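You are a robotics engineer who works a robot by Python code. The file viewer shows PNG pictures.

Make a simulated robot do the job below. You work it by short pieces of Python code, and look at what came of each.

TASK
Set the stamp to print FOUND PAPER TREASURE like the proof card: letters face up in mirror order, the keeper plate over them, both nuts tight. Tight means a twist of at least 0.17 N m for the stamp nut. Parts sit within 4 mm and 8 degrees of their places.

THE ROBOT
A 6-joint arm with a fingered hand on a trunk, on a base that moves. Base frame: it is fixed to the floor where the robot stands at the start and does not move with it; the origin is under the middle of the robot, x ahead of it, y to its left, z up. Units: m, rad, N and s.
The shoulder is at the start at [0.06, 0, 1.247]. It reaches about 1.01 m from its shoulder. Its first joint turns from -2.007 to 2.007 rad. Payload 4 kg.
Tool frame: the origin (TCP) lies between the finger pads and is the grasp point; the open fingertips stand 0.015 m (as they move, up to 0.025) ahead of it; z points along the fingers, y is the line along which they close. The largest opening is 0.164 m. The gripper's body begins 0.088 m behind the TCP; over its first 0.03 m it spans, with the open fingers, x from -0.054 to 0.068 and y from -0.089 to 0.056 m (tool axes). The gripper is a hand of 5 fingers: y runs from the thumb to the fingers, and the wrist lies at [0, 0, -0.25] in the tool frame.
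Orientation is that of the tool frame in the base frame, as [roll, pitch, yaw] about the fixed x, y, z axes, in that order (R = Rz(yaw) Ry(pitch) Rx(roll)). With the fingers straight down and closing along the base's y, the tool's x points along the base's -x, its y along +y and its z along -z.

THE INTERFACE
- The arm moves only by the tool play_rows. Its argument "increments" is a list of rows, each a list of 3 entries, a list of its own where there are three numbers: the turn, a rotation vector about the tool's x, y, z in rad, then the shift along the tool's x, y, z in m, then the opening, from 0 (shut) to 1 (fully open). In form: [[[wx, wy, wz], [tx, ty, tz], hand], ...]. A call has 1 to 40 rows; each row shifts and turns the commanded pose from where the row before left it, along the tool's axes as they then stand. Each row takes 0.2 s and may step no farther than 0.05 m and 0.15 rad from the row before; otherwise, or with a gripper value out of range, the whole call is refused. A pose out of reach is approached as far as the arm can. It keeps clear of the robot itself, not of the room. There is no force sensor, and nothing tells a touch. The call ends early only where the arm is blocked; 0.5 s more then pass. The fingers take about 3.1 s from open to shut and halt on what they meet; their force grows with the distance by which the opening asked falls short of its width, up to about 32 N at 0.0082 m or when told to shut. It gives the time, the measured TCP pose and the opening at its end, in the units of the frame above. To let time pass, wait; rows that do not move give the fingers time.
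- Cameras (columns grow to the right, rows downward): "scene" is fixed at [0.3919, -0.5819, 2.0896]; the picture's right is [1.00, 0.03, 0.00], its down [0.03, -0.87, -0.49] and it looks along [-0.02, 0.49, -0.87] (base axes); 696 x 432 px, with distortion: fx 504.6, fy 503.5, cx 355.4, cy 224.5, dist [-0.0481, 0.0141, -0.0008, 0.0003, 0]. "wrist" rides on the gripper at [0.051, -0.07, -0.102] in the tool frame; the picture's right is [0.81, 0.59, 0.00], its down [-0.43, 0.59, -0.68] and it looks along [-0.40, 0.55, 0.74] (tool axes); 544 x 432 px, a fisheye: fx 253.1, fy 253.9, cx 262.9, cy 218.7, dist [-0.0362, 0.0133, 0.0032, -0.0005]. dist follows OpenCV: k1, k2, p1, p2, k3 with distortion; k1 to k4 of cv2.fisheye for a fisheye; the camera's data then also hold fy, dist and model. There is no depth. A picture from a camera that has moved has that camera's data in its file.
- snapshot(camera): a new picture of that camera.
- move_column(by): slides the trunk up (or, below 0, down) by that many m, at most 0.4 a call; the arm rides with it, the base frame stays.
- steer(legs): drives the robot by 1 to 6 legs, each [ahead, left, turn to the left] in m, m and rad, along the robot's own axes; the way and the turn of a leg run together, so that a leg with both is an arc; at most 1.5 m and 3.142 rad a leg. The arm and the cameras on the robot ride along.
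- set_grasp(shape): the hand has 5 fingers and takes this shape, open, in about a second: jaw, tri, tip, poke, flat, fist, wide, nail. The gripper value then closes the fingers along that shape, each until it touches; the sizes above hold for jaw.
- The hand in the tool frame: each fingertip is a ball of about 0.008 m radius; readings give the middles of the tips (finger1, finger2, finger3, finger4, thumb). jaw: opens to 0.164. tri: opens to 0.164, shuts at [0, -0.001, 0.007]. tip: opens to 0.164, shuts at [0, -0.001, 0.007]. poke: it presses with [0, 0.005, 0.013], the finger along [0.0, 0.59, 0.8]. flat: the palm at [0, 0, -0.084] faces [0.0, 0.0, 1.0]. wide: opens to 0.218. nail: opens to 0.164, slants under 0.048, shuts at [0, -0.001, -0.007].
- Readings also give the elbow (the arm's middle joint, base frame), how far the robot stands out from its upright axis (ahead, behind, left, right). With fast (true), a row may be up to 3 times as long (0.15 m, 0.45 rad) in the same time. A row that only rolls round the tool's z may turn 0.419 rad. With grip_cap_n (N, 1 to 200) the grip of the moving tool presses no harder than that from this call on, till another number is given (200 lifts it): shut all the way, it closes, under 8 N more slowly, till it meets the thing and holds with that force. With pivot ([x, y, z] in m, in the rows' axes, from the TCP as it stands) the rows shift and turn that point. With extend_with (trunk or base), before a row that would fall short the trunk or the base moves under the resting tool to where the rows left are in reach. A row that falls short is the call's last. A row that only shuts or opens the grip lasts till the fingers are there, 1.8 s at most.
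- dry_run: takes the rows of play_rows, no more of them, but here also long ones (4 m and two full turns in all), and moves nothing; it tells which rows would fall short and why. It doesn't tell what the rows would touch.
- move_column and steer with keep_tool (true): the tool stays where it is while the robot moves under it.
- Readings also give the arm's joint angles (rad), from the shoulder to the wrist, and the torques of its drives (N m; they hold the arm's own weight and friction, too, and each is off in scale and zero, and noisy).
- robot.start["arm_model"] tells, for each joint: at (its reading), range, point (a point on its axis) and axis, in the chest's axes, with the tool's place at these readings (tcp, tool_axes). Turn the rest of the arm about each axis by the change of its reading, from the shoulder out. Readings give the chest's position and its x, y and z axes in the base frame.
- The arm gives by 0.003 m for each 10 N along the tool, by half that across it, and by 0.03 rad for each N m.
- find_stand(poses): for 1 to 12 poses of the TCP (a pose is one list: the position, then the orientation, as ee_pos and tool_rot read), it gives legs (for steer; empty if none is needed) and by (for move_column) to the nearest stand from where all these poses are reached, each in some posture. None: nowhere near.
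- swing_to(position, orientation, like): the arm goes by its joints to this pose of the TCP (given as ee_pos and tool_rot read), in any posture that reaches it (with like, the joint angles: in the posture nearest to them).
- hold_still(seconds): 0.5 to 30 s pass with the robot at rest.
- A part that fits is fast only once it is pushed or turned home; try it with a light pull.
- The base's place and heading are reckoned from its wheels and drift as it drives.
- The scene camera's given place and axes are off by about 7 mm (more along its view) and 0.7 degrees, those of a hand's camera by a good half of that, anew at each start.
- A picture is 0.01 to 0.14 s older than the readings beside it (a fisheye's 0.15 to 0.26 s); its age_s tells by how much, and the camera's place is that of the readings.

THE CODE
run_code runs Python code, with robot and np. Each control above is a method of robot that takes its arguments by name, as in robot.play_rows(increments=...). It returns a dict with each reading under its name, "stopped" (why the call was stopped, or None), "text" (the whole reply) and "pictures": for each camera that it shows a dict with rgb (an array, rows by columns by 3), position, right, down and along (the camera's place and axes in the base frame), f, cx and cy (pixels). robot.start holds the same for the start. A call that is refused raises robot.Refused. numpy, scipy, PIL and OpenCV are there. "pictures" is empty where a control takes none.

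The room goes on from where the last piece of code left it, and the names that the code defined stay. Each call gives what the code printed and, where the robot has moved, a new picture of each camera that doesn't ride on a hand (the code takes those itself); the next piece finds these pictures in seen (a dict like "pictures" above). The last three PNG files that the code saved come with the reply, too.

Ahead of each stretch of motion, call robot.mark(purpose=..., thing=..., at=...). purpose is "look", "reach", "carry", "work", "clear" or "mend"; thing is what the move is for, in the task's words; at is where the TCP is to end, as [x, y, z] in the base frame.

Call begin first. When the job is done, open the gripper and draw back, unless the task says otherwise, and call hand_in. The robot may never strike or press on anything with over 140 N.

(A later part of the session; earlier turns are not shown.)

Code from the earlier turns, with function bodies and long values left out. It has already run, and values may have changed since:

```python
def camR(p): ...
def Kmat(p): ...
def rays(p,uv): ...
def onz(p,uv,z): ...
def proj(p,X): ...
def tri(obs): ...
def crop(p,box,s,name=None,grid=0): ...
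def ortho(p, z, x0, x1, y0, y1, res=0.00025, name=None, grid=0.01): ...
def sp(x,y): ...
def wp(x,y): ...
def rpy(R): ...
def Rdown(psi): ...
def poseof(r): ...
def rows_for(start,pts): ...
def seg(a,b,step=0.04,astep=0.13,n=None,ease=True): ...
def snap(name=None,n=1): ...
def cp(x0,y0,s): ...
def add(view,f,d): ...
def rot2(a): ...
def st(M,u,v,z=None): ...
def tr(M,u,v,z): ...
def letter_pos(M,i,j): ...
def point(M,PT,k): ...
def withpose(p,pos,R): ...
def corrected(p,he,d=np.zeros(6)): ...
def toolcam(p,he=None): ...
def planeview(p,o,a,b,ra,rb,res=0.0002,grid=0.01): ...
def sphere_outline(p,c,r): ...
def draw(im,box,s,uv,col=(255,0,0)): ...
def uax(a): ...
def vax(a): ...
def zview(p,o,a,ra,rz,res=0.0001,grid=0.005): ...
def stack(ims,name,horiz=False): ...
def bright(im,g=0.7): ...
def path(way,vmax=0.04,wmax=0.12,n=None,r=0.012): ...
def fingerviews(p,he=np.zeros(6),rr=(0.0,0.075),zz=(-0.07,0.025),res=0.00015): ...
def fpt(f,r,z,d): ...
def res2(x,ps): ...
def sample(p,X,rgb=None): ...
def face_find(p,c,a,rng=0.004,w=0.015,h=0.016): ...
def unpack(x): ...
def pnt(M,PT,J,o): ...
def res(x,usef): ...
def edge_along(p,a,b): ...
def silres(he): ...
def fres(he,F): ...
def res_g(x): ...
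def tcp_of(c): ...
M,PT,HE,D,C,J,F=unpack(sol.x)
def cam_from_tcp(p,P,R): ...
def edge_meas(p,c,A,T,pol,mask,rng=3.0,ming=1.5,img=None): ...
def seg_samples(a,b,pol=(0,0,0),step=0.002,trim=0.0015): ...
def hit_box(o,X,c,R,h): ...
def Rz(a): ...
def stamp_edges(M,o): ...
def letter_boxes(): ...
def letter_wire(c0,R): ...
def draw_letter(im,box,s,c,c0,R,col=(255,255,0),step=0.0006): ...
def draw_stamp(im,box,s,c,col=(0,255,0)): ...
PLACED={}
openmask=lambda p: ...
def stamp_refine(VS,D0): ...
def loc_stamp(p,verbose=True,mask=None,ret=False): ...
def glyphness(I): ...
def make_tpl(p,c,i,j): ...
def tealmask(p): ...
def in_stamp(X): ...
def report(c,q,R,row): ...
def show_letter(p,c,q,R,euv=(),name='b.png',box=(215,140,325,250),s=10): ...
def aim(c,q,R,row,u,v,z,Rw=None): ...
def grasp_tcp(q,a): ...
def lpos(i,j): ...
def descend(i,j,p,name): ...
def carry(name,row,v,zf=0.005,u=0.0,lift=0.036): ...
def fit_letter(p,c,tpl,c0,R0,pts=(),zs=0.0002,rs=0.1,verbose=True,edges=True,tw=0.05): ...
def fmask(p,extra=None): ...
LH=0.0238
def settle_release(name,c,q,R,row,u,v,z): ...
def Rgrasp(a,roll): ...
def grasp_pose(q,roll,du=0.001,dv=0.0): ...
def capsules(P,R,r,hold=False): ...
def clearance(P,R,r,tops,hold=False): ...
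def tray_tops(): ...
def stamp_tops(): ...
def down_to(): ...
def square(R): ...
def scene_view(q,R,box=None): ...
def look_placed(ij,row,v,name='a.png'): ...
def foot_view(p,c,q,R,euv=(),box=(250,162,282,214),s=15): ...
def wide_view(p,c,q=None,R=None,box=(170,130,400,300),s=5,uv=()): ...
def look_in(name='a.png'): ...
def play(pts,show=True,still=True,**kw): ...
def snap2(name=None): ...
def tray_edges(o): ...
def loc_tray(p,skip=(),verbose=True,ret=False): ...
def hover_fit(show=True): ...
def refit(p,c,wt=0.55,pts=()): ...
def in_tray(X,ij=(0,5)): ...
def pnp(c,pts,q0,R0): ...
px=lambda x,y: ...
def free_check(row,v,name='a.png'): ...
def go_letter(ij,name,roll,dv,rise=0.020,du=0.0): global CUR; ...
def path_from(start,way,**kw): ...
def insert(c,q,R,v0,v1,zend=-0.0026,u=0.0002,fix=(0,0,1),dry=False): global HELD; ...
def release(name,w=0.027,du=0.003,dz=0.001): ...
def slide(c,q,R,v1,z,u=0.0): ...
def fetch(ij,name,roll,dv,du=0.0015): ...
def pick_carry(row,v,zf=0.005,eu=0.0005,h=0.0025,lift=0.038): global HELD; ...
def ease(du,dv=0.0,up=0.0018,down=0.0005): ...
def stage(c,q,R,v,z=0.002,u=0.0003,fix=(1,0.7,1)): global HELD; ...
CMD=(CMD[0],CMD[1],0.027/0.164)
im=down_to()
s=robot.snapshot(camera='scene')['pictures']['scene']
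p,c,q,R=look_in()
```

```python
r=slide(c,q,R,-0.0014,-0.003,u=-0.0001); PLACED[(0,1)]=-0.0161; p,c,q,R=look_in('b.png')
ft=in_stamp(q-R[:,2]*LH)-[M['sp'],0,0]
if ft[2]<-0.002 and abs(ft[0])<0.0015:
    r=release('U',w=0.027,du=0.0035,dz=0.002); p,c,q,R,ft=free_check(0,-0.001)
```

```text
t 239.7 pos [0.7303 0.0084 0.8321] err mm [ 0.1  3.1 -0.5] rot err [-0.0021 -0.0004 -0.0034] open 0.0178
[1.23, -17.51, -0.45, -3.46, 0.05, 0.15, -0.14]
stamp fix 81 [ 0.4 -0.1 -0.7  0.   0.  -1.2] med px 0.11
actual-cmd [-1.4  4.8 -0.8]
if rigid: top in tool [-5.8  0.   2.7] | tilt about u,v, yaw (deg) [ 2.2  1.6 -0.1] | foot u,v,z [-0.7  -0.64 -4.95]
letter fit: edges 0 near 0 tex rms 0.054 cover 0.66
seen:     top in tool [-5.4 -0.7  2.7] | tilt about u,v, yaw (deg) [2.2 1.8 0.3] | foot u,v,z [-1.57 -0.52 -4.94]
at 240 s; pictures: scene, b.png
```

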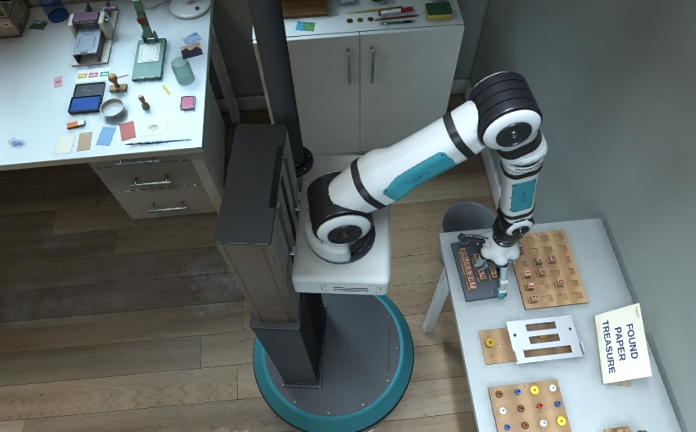

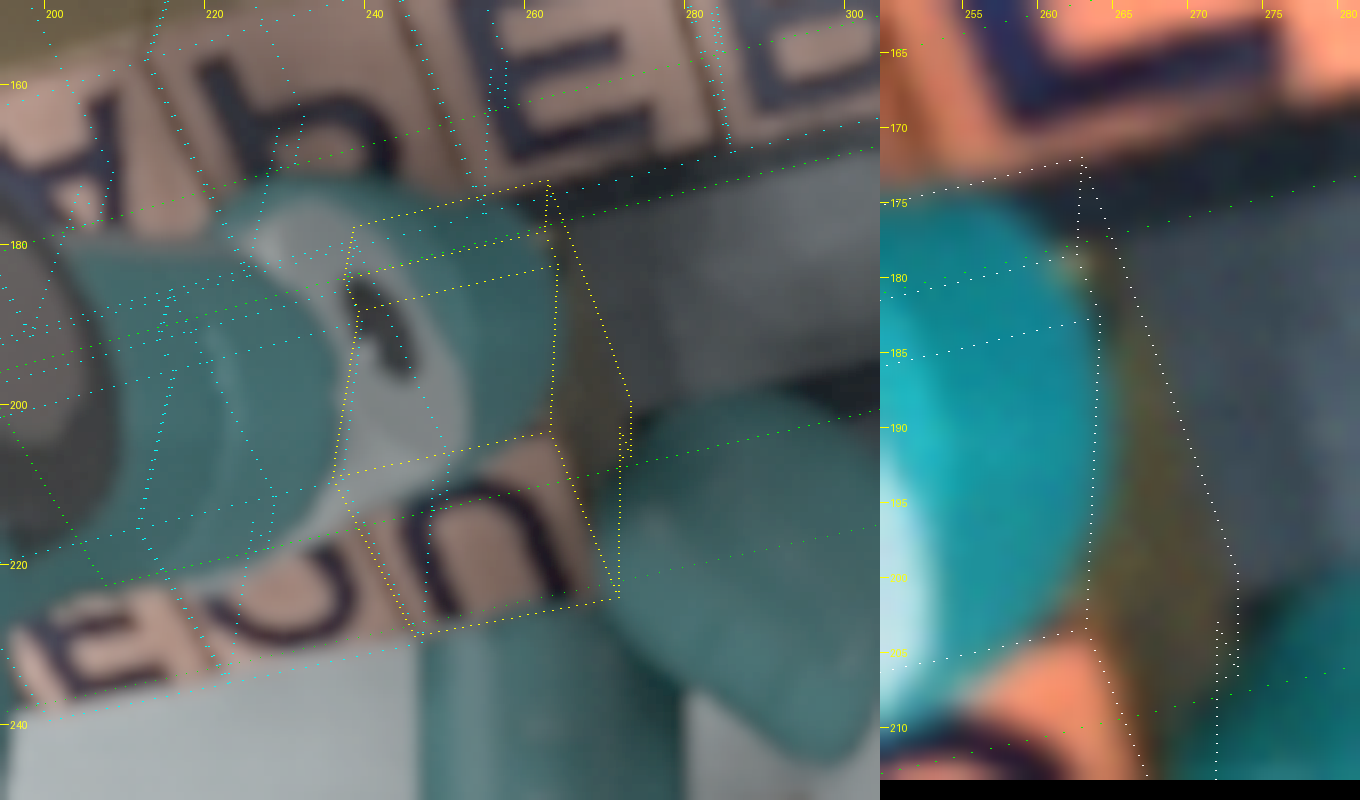

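```python
r=release('U',w=0.027,du=0.004,dz=0.003); p,c,q,R,ft=free_check(0,-0.001)
```

```text
open 241.6 0.0272 [[0.0995, -0.0315, -0.0008], [0.0108, 0.0138, 0.0049], [-0.0115, 0.016, 0.0055], [-0.0985, -0.0322, 0.0004], [0.0, -0.0199, 0.0057]]
stamp fix 86 [ 0.   0.5 -0.  -0.1  0.  -0.9] med px 0.18
letter fit: edges 0 near 0 tex rms 0.063 cover 0.92
top in tool [-2.3 -3.8  6.1] | tilt about u,v, yaw (deg) [0.1 0.1 0.3] | foot u,v,z [-0.79 -0.64 -5.55]
f1 [-59.9  87.4   6.8] f2 [11.7 18.1  1.3] f3 [21.  -2.3  0.7] f4 [   3.5 -100.2    5.8] th [-16.7  -3.    0.4]
at 242 s; pictures: scene, a.png
```

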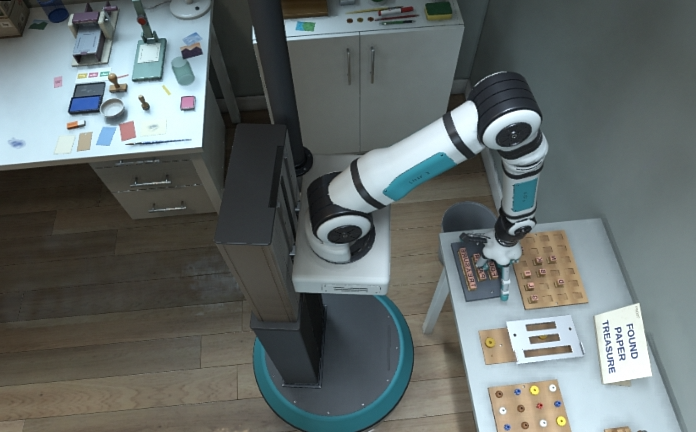

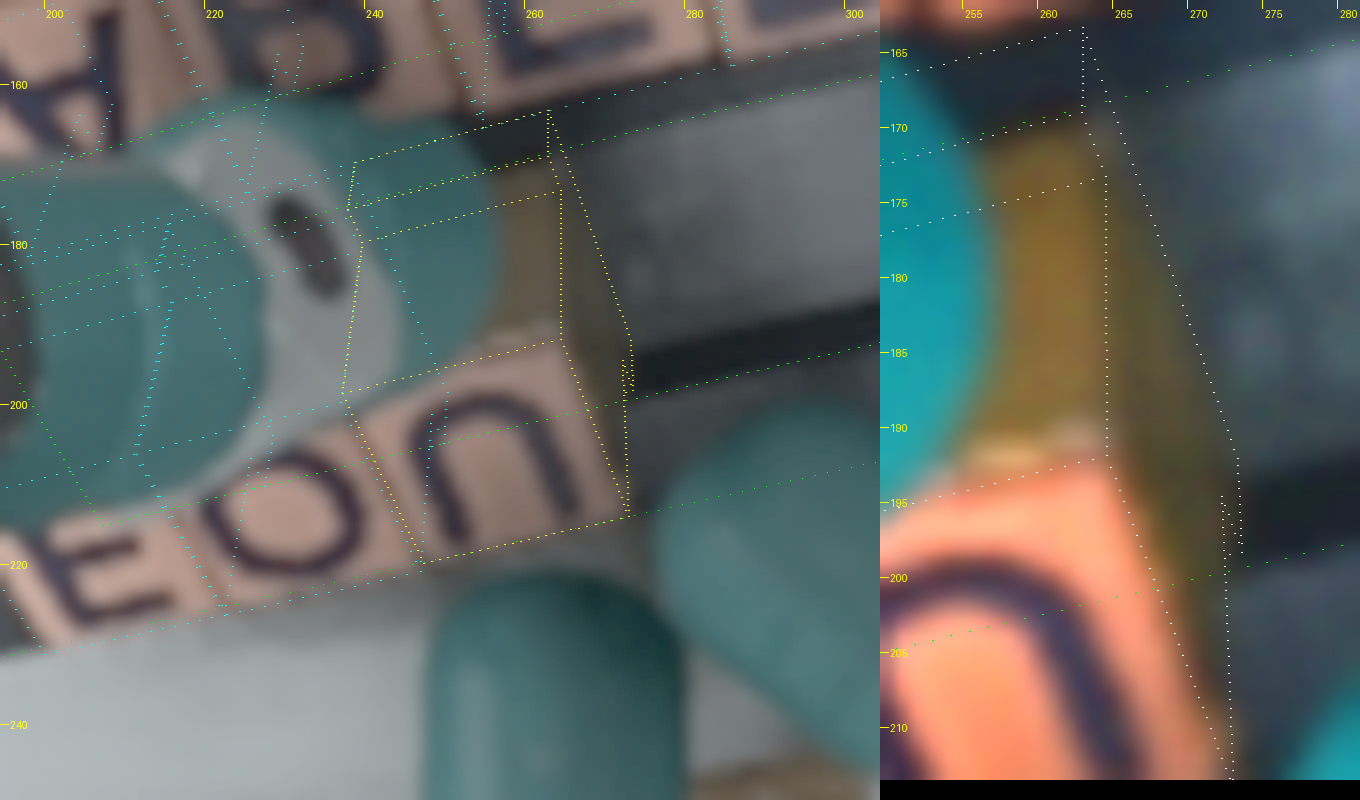

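```python
PLACED[(0,2)]=-0.0007; PLACED[(0,1)]=-0.0159; PLACED[(0,0)]=-0.0311
fetch((1,2),'N',3,0,du=0.0)
```

```text
clearance [('t', (2, 2), 2.8), ('f3', (1, 2), 1.8)]
t 244.1 pos [0.903  0.0359 0.8544] err mm [-1.9  2.7  0.9] rot err [ 0.0034 -0.0011 -0.0009] open 0.0232
[[0.1135, -0.0368, -0.011], [0.0118, 0.0158, 0.0068], [-0.0116, 0.0154, 0.0071], [-0.1128, -0.0372, -0.011], [-0.0002, -0.0201, 0.0066]]
empty True
tray fix 6 67 [-0.8 -0.1  0.7 -0.2  0.5 -0.2] med 0.2
actual-cmd [-2.4  4.8  1.6] move [  2.7  -2.2 -24. ]
t 245.4 pos [0.9064 0.0319 0.8303] err mm [-1.2  0.8  0.8] rot err [ 0.0034 -0.0011 -0.0009] open 0.0232
tray fix 4 53 [ 1.6  0.8  1.1 -0.   0.2 -0.2] med 0.23
letter from pinch u,v,z [-1.   2.2  4.2] 0.82 0.01
at 245 s; pictures: scene, a.png
```

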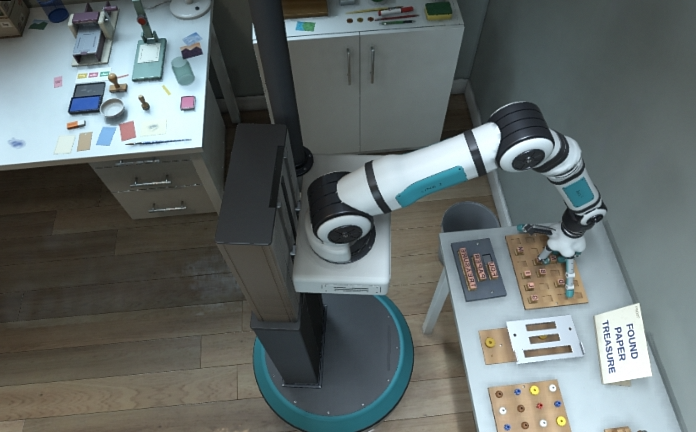

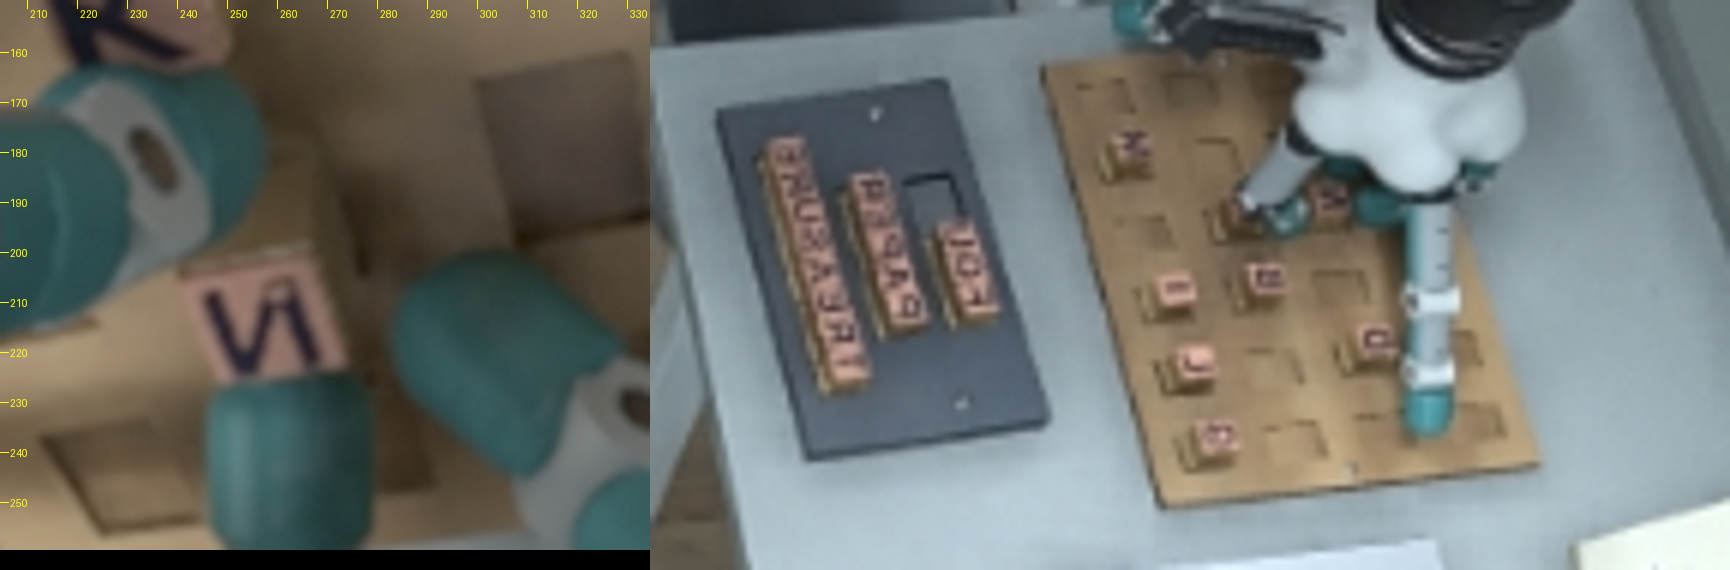

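```python
pick_carry(0,0.019); p,c,q,R=hover_fit(); insert(c,q,R,0.018,0.0135,zend=-0.0026,dry=True)
```

```text
grip 247.1 0.0168 [[0.0966, -0.0318, 0.0025], [0.0066, 0.0077, 0.0045], [-0.0089, 0.0127, 0.0064], [-0.0968, -0.0308, 0.0021], [-0.0007, -0.0132, 0.0047]]
t 250.8 pos [0.7256 0.0293 0.8416] err mm [-0.1  2.5 -0. ] rot err [-0.0019 -0.0016 -0.0077] open 0.0165
[[0.0979, -0.0317, 0.0014], [0.0073, 0.0101, 0.0048], [-0.0082, 0.0124, 0.0064], [-0.0888, -0.03, 0.0051], [-0.0002, -0.0155, 0.0061]] [0.85, -17.87, -0.04, -4.3, 0.03, 0.08, -0.13]
stamp fix 112 [ 0.3 -0.1  0.5  0.  -0.1 -2. ] med px 0.2
actual-cmd [-0.4  4.6 -0.4] expected top in tool [-5.9  0.5  2.2] open 0.0165
letter fit: edges 25 near 5 tex rms 0.055 cover 0.73
top in tool [-4.2 -1.4  2.2] | tilt about u,v, yaw (deg) [-2.2 -3.3  0.7] | foot u,v,z [-0.16 19.99  5.24]
top.n -0.03 -> thumb says dz 2.86
letter fit: edges 25 near 5 tex rms 0.063 cover 0.76
top in tool [-5.1 -0.3  3.8] | tilt about u,v, yaw (deg) [-1.8 -2.4  1. ] | foot u,v,z [ 0.81 19.56  3.65]
clear [('t', (1, 3), -1.8), ('t', (1, 4), -0.6)] f4 [ 30. -70.  25.] stud gap 8.1
clear [('t', (1, 2), 1.4), ('t', (1, 3), -1.5), ('t', (1, 4), 2.6), ('f3', (0, 2), 0.9)] f4 [ 30. -74.  25.] stud gap 7.6
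at 251 s; pictures: scene, a.png
```

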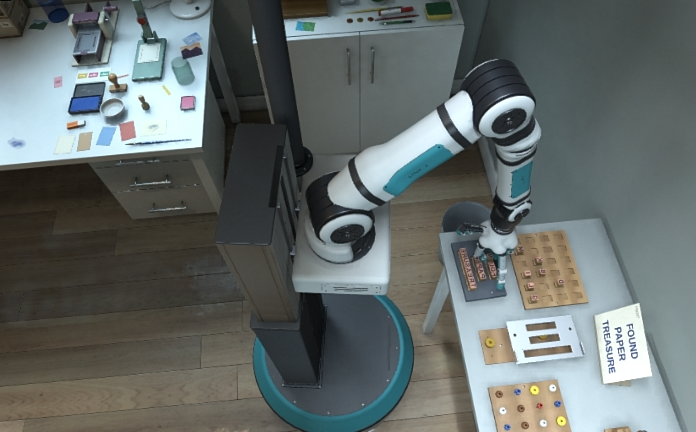

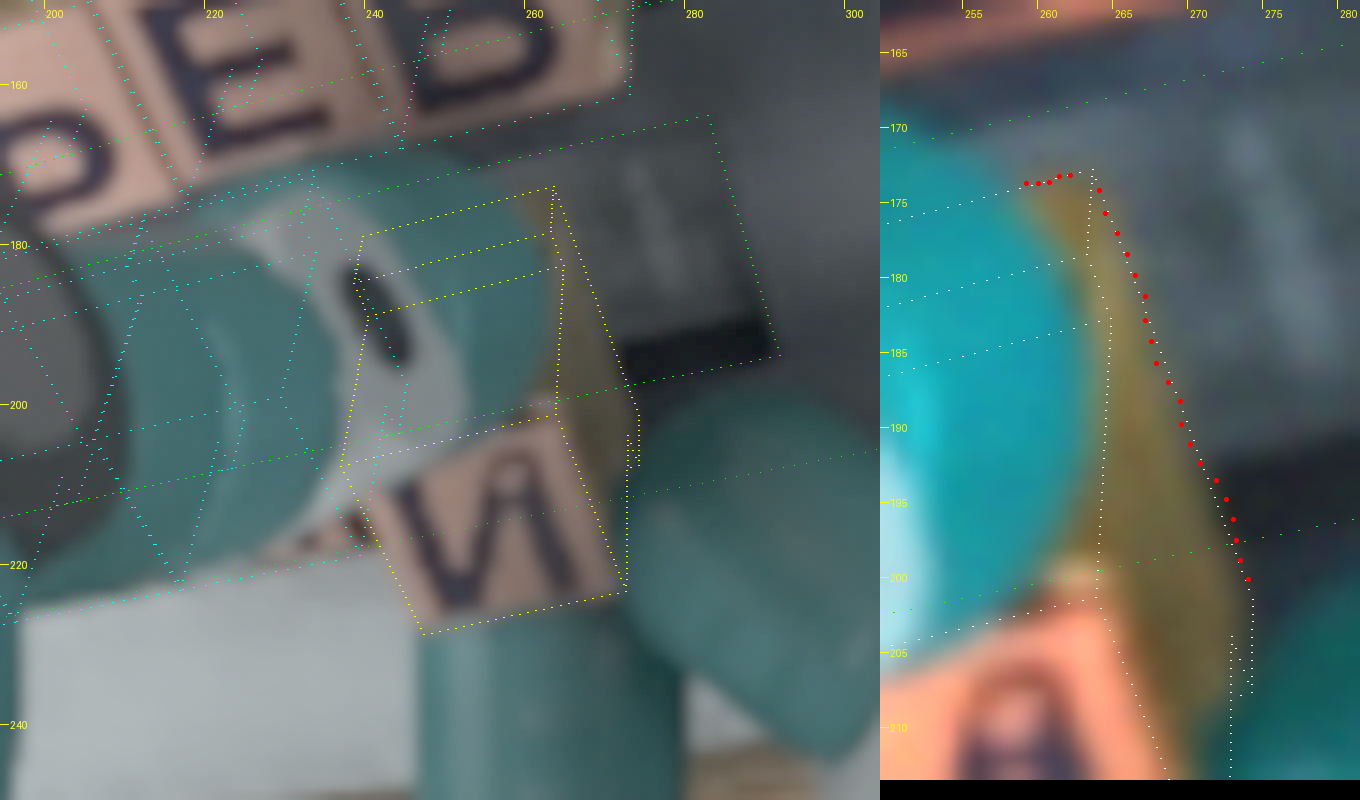

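```python
p,c,q,R=refit(p,c,0.1)
r=insert(c,q,R,0.0178,0.0178,zend=-0.0028,u=0.0003,fix=(0.5,0.7,1)); p,c,q,R=look_in()
```

```text
letter fit: edges 25 near 5 tex rms 0.055 cover 0.73
top in tool [-4.2 -1.4  2.2] | tilt about u,v, yaw (deg) [-2.2 -3.3  0.7] | foot u,v,z [-0.16 19.99  5.24]
top.n -0.03 -> thumb says dz 2.86
letter fit: edges 25 near 5 tex rms 0.057 cover 0.74
top in tool [-4.4 -1.2  2.4] | tilt about u,v, yaw (deg) [-2.1 -3.1  0.8] | foot u,v,z [ 0.   19.9   4.95]
clear [('t', (1, 3), -0.6), ('t', (1, 4), 1.0)] f4 [ 32. -71.  22.] stud gap 7.5
clear [('t', (1, 3), -0.6), ('t', (1, 4), 1.0)] f4 [ 32. -71.  22.] stud gap 7.5
t 252.3 pos [0.7269 0.0266 0.8344] err mm [-0.1  2.2  0.4] rot err [ 0.0003 -0.0007  0.0002] open 0.0164
[1.03, -17.24, -0.15, -3.63, 0.13, 0.21, -0.19]
stamp fix 104 [-0.4 -0.1  0.4 -0.  -0.  -0.9] med px 0.13
actual-cmd [-1.1  4.   0.2]
if rigid: top in tool [-4.4 -1.2  2.4] | tilt about u,v, yaw (deg) [-1.  -0.8  0.3] | foot u,v,z [-1.03 17.35 -2.18]
letter fit: edges 0 near 0 tex rms 0.057 cover 0.79
seen:     top in tool [-4.2 -1.5  2.5] | tilt about u,v, yaw (deg) [-0.9 -0.8  0.2] | foot u,v,z [-1.32 17.48 -2.19]
at 252 s; pictures: scene, a.png
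```

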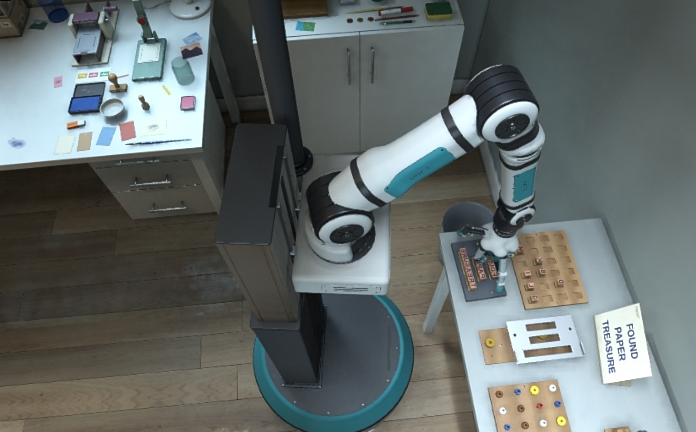

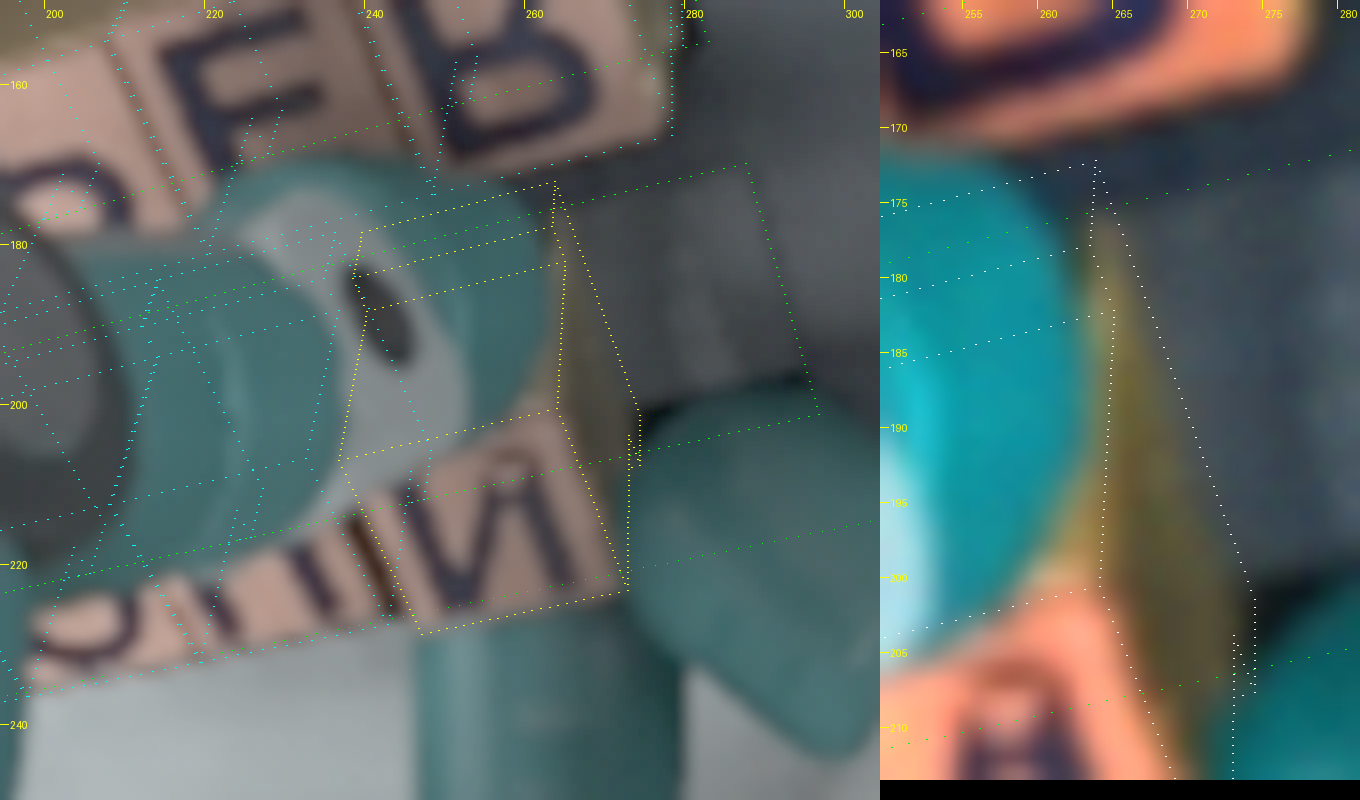

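```python
r=slide(c,q,R,0.0128,-0.0024,u=-0.0006); p,c,q,R=look_in('b.png')
ft=in_stamp(q-R[:,2]*LH)-[M['sp'],0,0]
if ft[2]<-0.0015 and abs(ft[0])<0.002:
    r=release('N',w=0.027,du=0.0035,dz=0.002); p,c,q,R,ft=free_check(0,0.0145)
```

```text
t 253.4 pos [0.7277 0.0237 0.8357] err mm [-0.8  3.8  1.9] rot err [ 0.0003 -0.0007  0.0002] open 0.0168
[1.44, -17.28, 0.14, -4.24, 0.02, 0.16, -0.09]
stamp fix 97 [ 0.3  1.3 -0.5 -0.   0.1 -1.5] med px 0.18
actual-cmd [-1.4  4.8  0.5]
if rigid: top in tool [-4.4 -1.2  2.4] | tilt about u,v, yaw (deg) [-1.  -0.9  0.3] | foot u,v,z [-0.37 13.48 -2.14]
letter fit: edges 0 near 0 tex rms 0.054 cover 0.76
seen:     top in tool [-4.5 -1.1  2.5] | tilt about u,v, yaw (deg) [-0.7 -0.7  0.3] | foot u,v,z [-0.35 13.61 -2.16]
open 255.3 0.0278 [[0.1052, -0.0339, -0.0041], [0.0111, 0.0156, 0.0061], [-0.0117, 0.0167, 0.0063], [-0.1045, -0.0341, -0.0037], [-0.0002, -0.0213, 0.0061]]
stamp fix 104 [-0.   0.8 -0.8  0.   0.  -2.7] med px 0.18
letter fit: edges 0 near 0 tex rms 0.054 cover 0.89
top in tool [-2.9 -4.3  6.4] | tilt about u,v, yaw (deg) [-0.   0.1  0.3] | foot u,v,z [-1.000e-02  1.427e+01 -5.550e+00]
f1 [-61.5  93.8   9.4] f2 [14.5 19.5 -0.9] f3 [22.7 -1.8 -0.7] f4 [   3.9 -105.4   13.7] th [-17.   -2.7   1. ]
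at 255 s; pictures: scene, b.png, a.png
```

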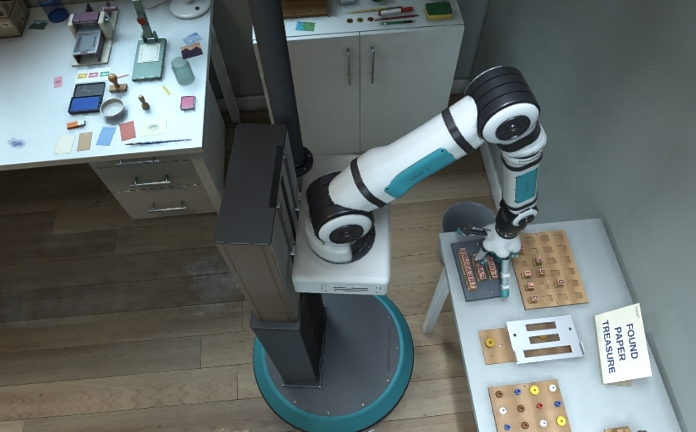

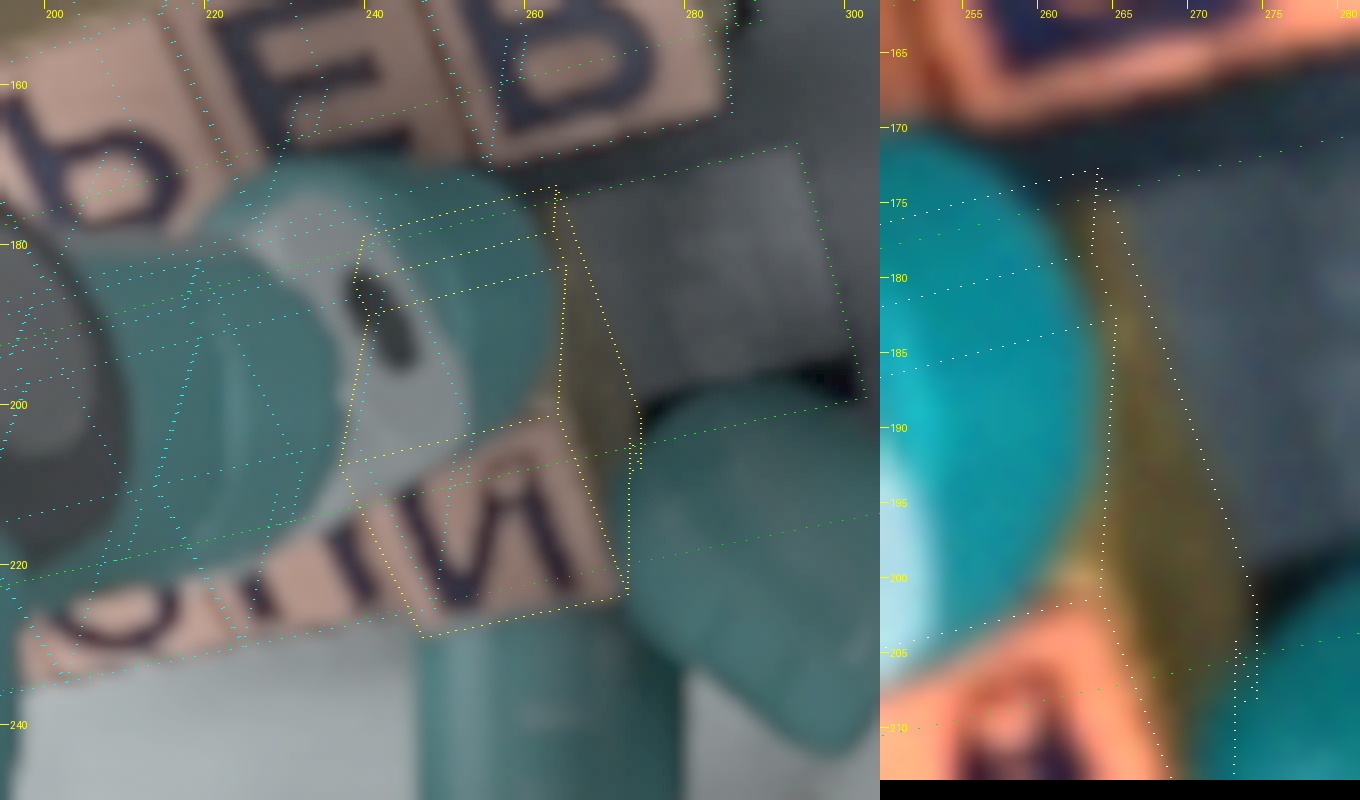

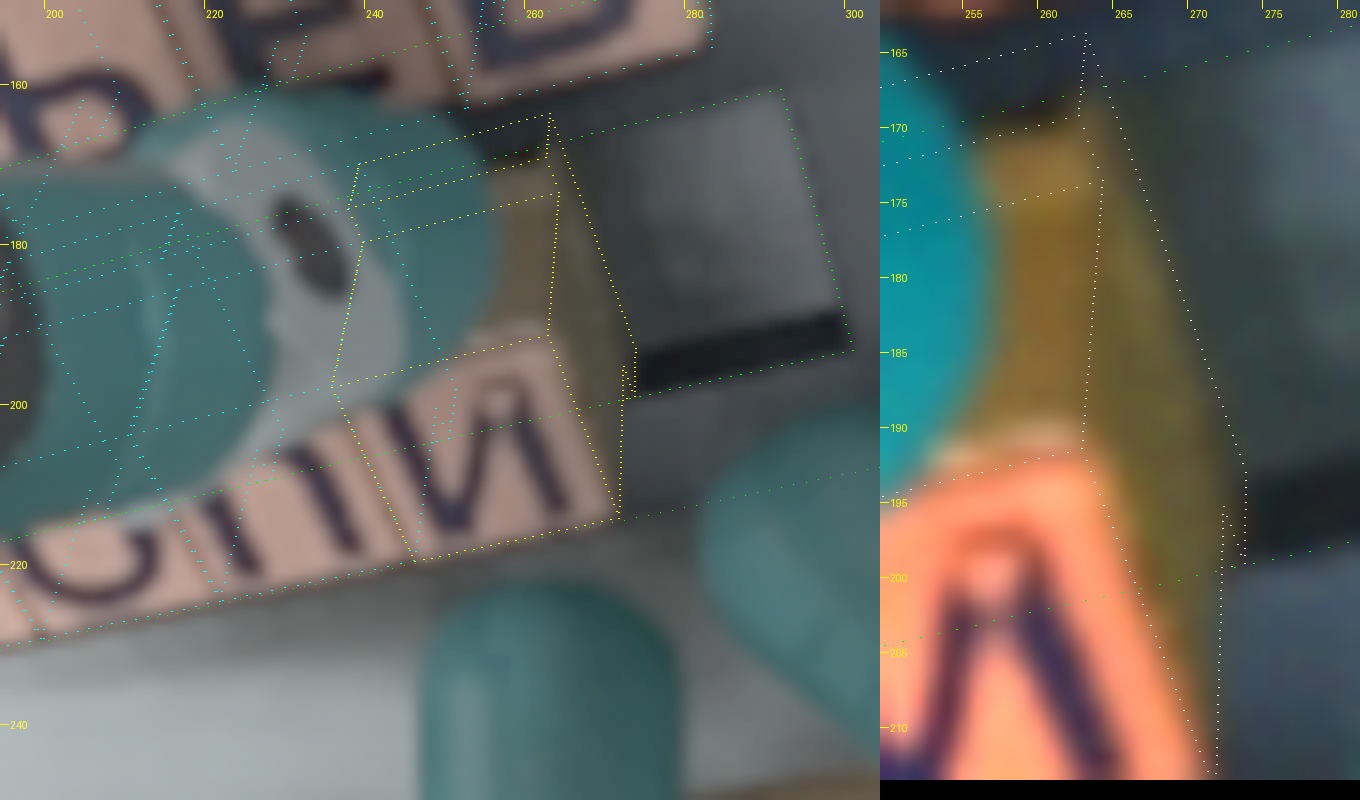

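```python
PLACED[(0,3)]=0.0143; PLACED[(0,2)]=-0.0009; PLACED[(0,1)]=-0.0161; PLACED[(0,0)]=-0.0313
fetch((1,4),'D',0,0,du=0.0)
```

```text
clearance [('f3', (1, 4), 1.8)]
t 258.4 pos [ 0.9159 -0.0382  0.8506] err mm [1.1 0.6 0.1] rot err [-0.0015 -0.0014 -0.0016] open 0.0243
[[0.1085, -0.0358, -0.0084], [0.0105, 0.0161, 0.0073], [-0.0117, 0.0161, 0.0077], [-0.1135, -0.0369, -0.0115], [0.0006, -0.0203, 0.0056]]
empty False
at 258 s; pictures: scene, a.png
```

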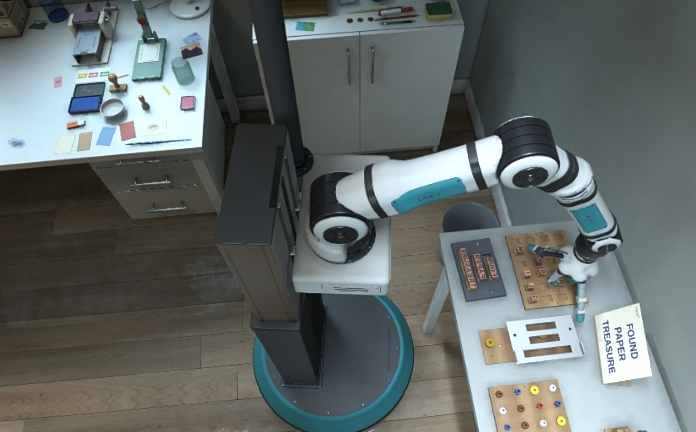

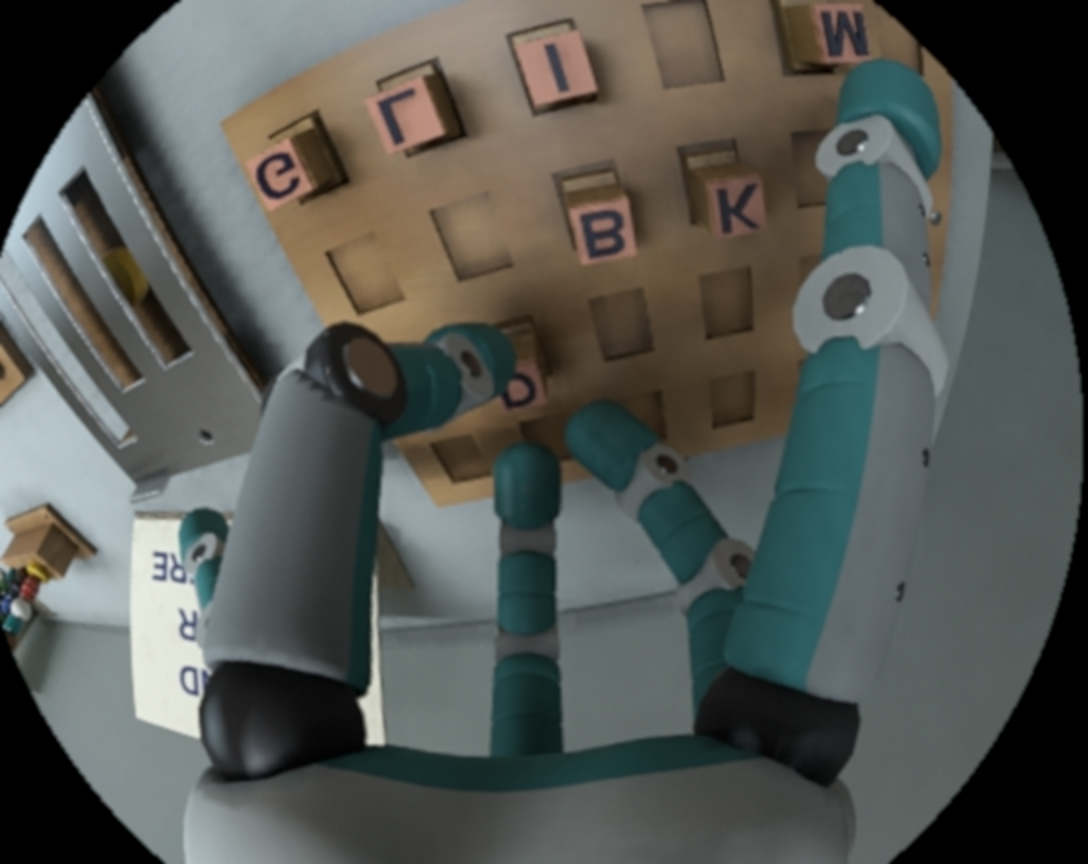

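```python
pk1=snap('k1',10); ck1=loc_tray(pk1); C['k1']=ck1
im=down_to(); pk2=snap('k2',10); C['k2']=loc_tray(pk2,skip=[(1,4)]); s=robot.snapshot(camera='scene')['pictures']['scene']; stack([im,crop(s,(440,225,620,320),6)],'a.png',True)
```

```text
tray fix 5 40 [-0.3  0.5  0.3  0.1  0.   0.2] med 0.17
tray fix 5 40 [-0.3  0.5  0.2  0.2 -0.   0.2] med 0.18
actual-cmd [ 0.1  2.1 -0.6] move [  0.2   0.5 -18.6]
t 259.8 pos [ 0.9152 -0.0348  0.8322] err mm [0.2 3.5 0.3] rot err [-0.0015 -0.0014 -0.0016] open 0.0243
tray fix 5 46 [-0.4  1.1 -0.8 -0.   0.3  0.7] med 0.16
letter from pinch u,v,z [ 0.2 -0.5  2.6] 0.79 0.01
tray fix 5 46 [-0.4  1.1 -0.8 -0.   0.4  0.6] med 0.17
at 260 s; pictures: scene, a.png
```

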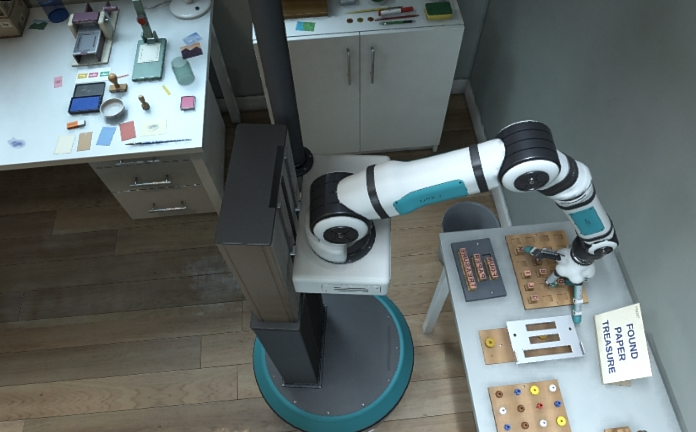

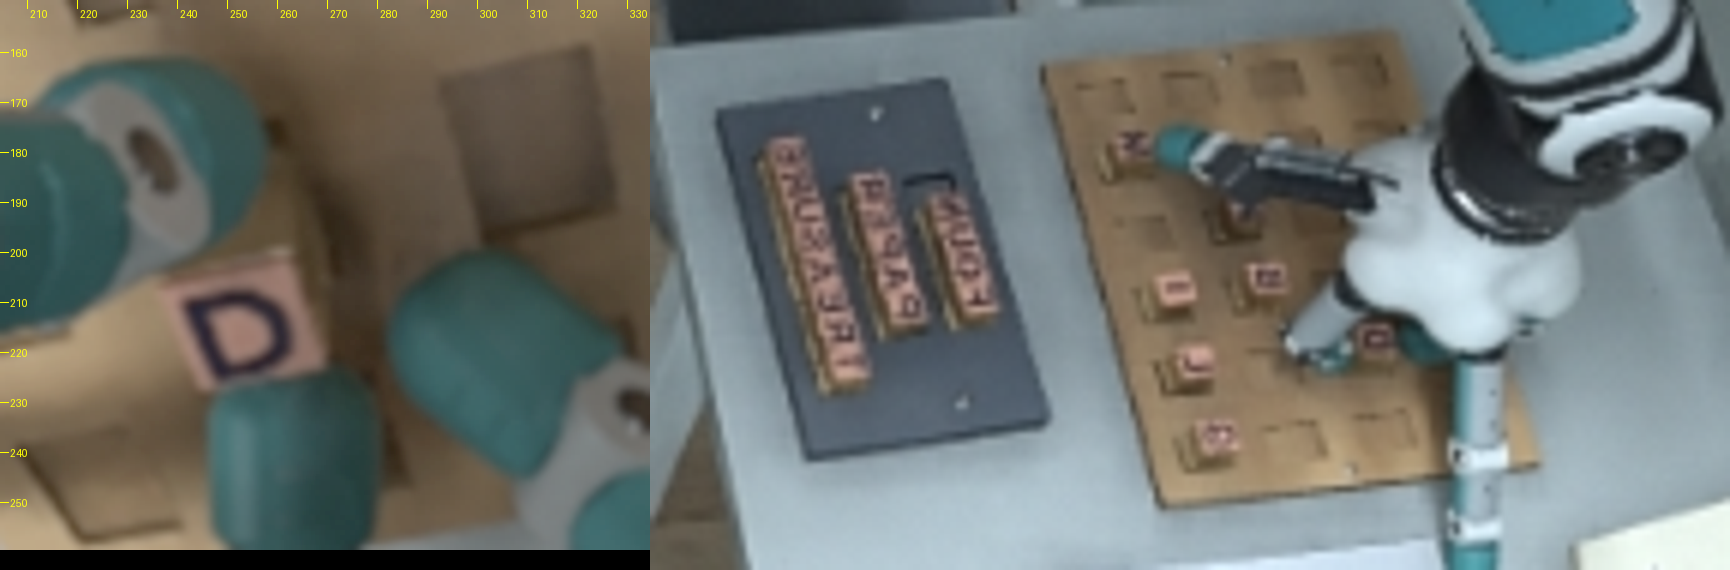

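```python
pick_carry(0,0.0335); p,c,q,R=hover_fit(); insert(c,q,R,0.030,0.030,zend=-0.0026,dry=True)
```

```text
grip 261.4 0.0167 [[0.0948, -0.0314, 0.0026], [0.0071, 0.008, 0.0038], [-0.0087, 0.012, 0.0065], [-0.0978, -0.0316, 0.0011], [0.0003, -0.0137, 0.005]]
t 265.4 pos [0.7238 0.0423 0.8413] err mm [ 0.7  1.5 -0.5] rot err [ 0.0034  0.0001 -0.0013] open 0.0156
[[0.0907, -0.0299, 0.0042], [0.0082, 0.0091, 0.0053], [-0.009, 0.0121, 0.0059], [-0.0948, -0.0312, 0.0023], [0.0002, -0.015, 0.0061]] [0.67, -17.68, -0.08, -4.11, 0.03, 0.16, -0.06]
stamp fix 97 [-0.6 -0.5 -0.6  0.1  0.  -1.6] med px 0.19
actual-cmd [-0.7  4.2 -0.4] expected top in tool [-5.7  0.5  2.1] open 0.0156
letter fit: edges 24 near 4 tex rms 0.082 cover 0.66
top in tool [-4.8 -1.8  2.1] | tilt about u,v, yaw (deg) [ 1.6 -1.5 -1.9] | foot u,v,z [-1.36 34.91  5.18]
top.n 0.03 -> thumb says dz 2.68
letter fit: edges 24 near 4 tex rms 0.079 cover 0.7
top in tool [-5.6 -0.8  3.5] | tilt about u,v, yaw (deg) [ 2.  -0.8 -2.1] | foot u,v,z [-0.44 34.61  3.71]
clear [('t', (1, 3), 1.1), ('t', (1, 4), -1.0), ('f3', (0, 3), 2.5)] f4 [ 36. -59.  20.] stud gap 15.2
clear [('t', (1, 3), 1.1), ('t', (1, 4), -1.0), ('f3', (0, 3), 2.5)] f4 [ 36. -59.  20.] stud gap 15.2
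at 265 s; pictures: scene, a.png
```

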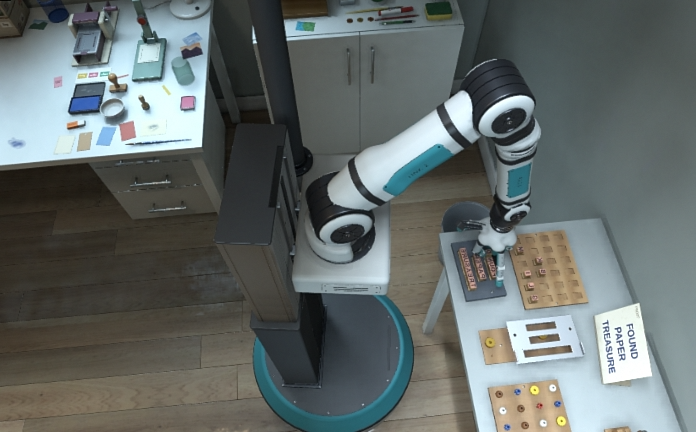

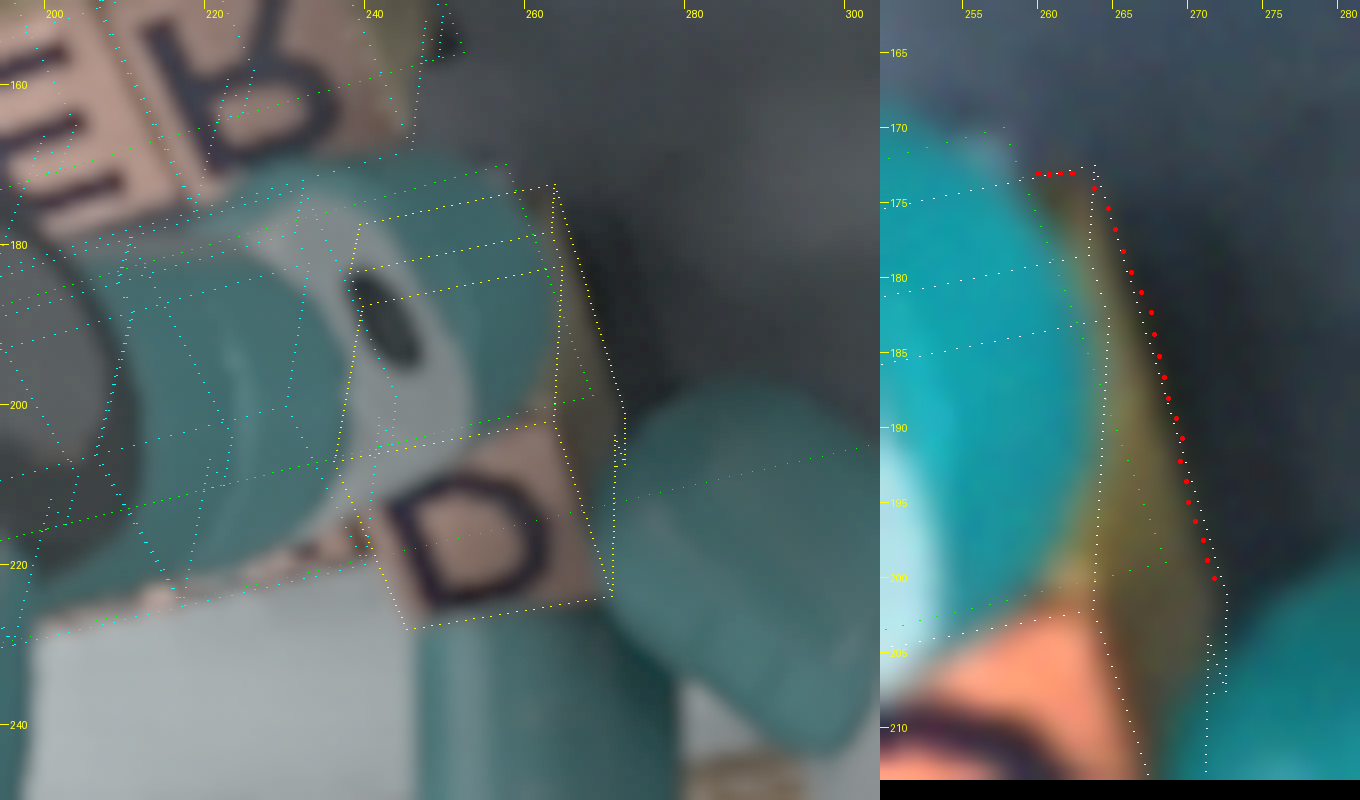

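```python
p,c,q,R=refit(p,c,0.3)
p,c,q,R=stage(c,q,R,0.0292,z=0.0018,u=0.0004)
```

```text
letter fit: edges 24 near 4 tex rms 0.082 cover 0.66
top in tool [-4.8 -1.8  2.1] | tilt about u,v, yaw (deg) [ 1.6 -1.5 -1.9] | foot u,v,z [-1.36 34.91  5.18]
top.n 0.03 -> thumb says dz 2.68
letter fit: edges 24 near 4 tex rms 0.078 cover 0.69
top in tool [-5.2 -1.2  2.9] | tilt about u,v, yaw (deg) [ 1.8 -1.1 -2.1] | foot u,v,z [-0.85 34.75  4.38]
t 266.4 pos [0.7258 0.0381 0.8406] err mm [0.4 1.7 1.6] rot err [ 0.0029 -0.0067  0.0007] open 0.0155
[0.7, -17.46, 0.03, -4.24, -0.04, 0.16, -0.16]
stamp fix 101 [ -1.2   1.7  -0.1   0.1  -0.  -10.9] med px 0.21
actual-cmd [-0.9  4.1 -0. ]
letter fit: edges 23 near 3 tex rms 0.068 cover 0.76
top in tool [-4.9 -1.5  2.9] | tilt about u,v, yaw (deg) [-0.8 -1.1  1.1] | foot u,v,z [ 0.08 29.05  2.18]
at 266 s; pictures: scene, a.png
```

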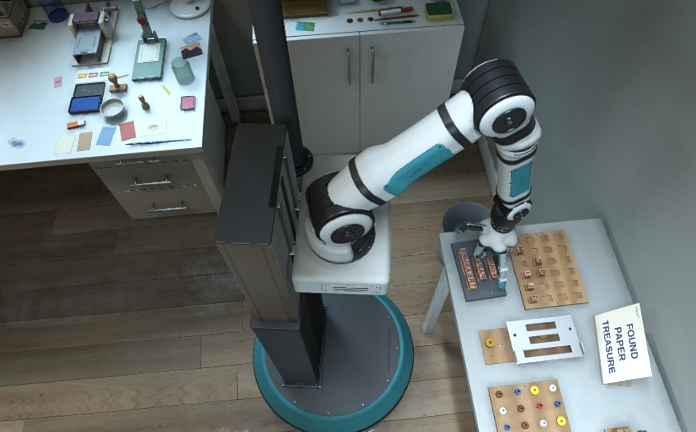

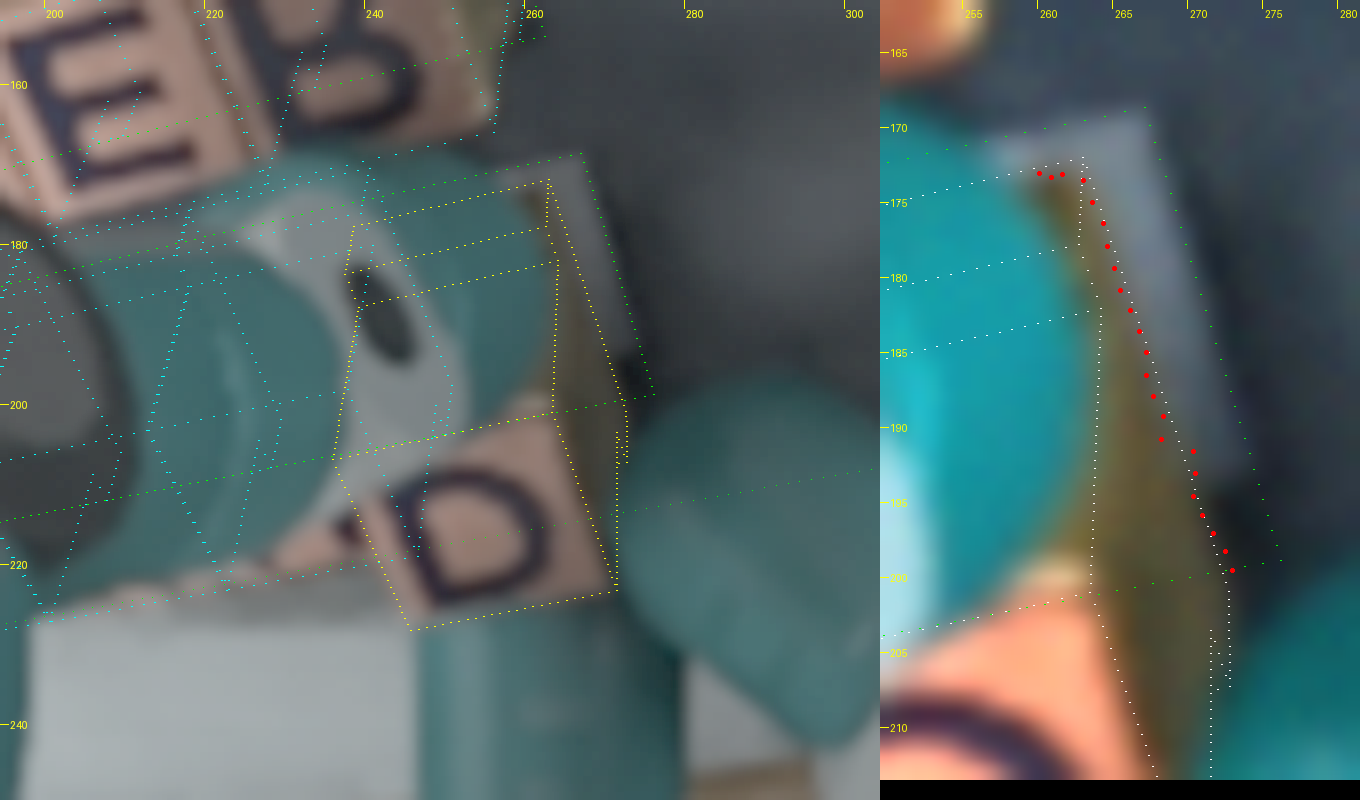

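```python
P,Rt=tcp_of(c); HELD=(Rt.T@(q-P),Rt.T@R)
W=[aim(c,q,R,0,u,0.0298,z,R)+(CMD[2],) for u,z in ((0.0003,0.0009),(0.0002,-0.0008),(0.0,-0.0026))]
robot.mark(purpose='carry',thing='letter D',at=list(W[-1][0])); r=play(W); print(r['joint torques']); p,c,q,R=look_in()
```

```text
t 267.8 pos [0.7254 0.0401 0.834 ] err mm [ 0.3  3.  -0.3] rot err [ 0.0013 -0.0041 -0.0023] open 0.0141
[0.92, -17.66, -0.29, -4.28, 0.1, 0.04, -0.18]
stamp fix 91 [ 0.1  0.7 -0.9  0.   0.  -1.4] med px 0.23
actual-cmd [-0.9  4.3 -0.8]
if rigid: top in tool [-4.9 -1.5  2.9] | tilt about u,v, yaw (deg) [-0.9 -1.2  1.4] | foot u,v,z [ 0.1  29.9  -3.31]
letter fit: edges 0 near 0 tex rms 0.062 cover 0.75
seen:     top in tool [-4.9 -1.9  2.9] | tilt about u,v, yaw (deg) [-0.9 -0.6  1.7] | foot u,v,z [-0.53 29.74 -3.32]
at 268 s; pictures: scene, a.png
```

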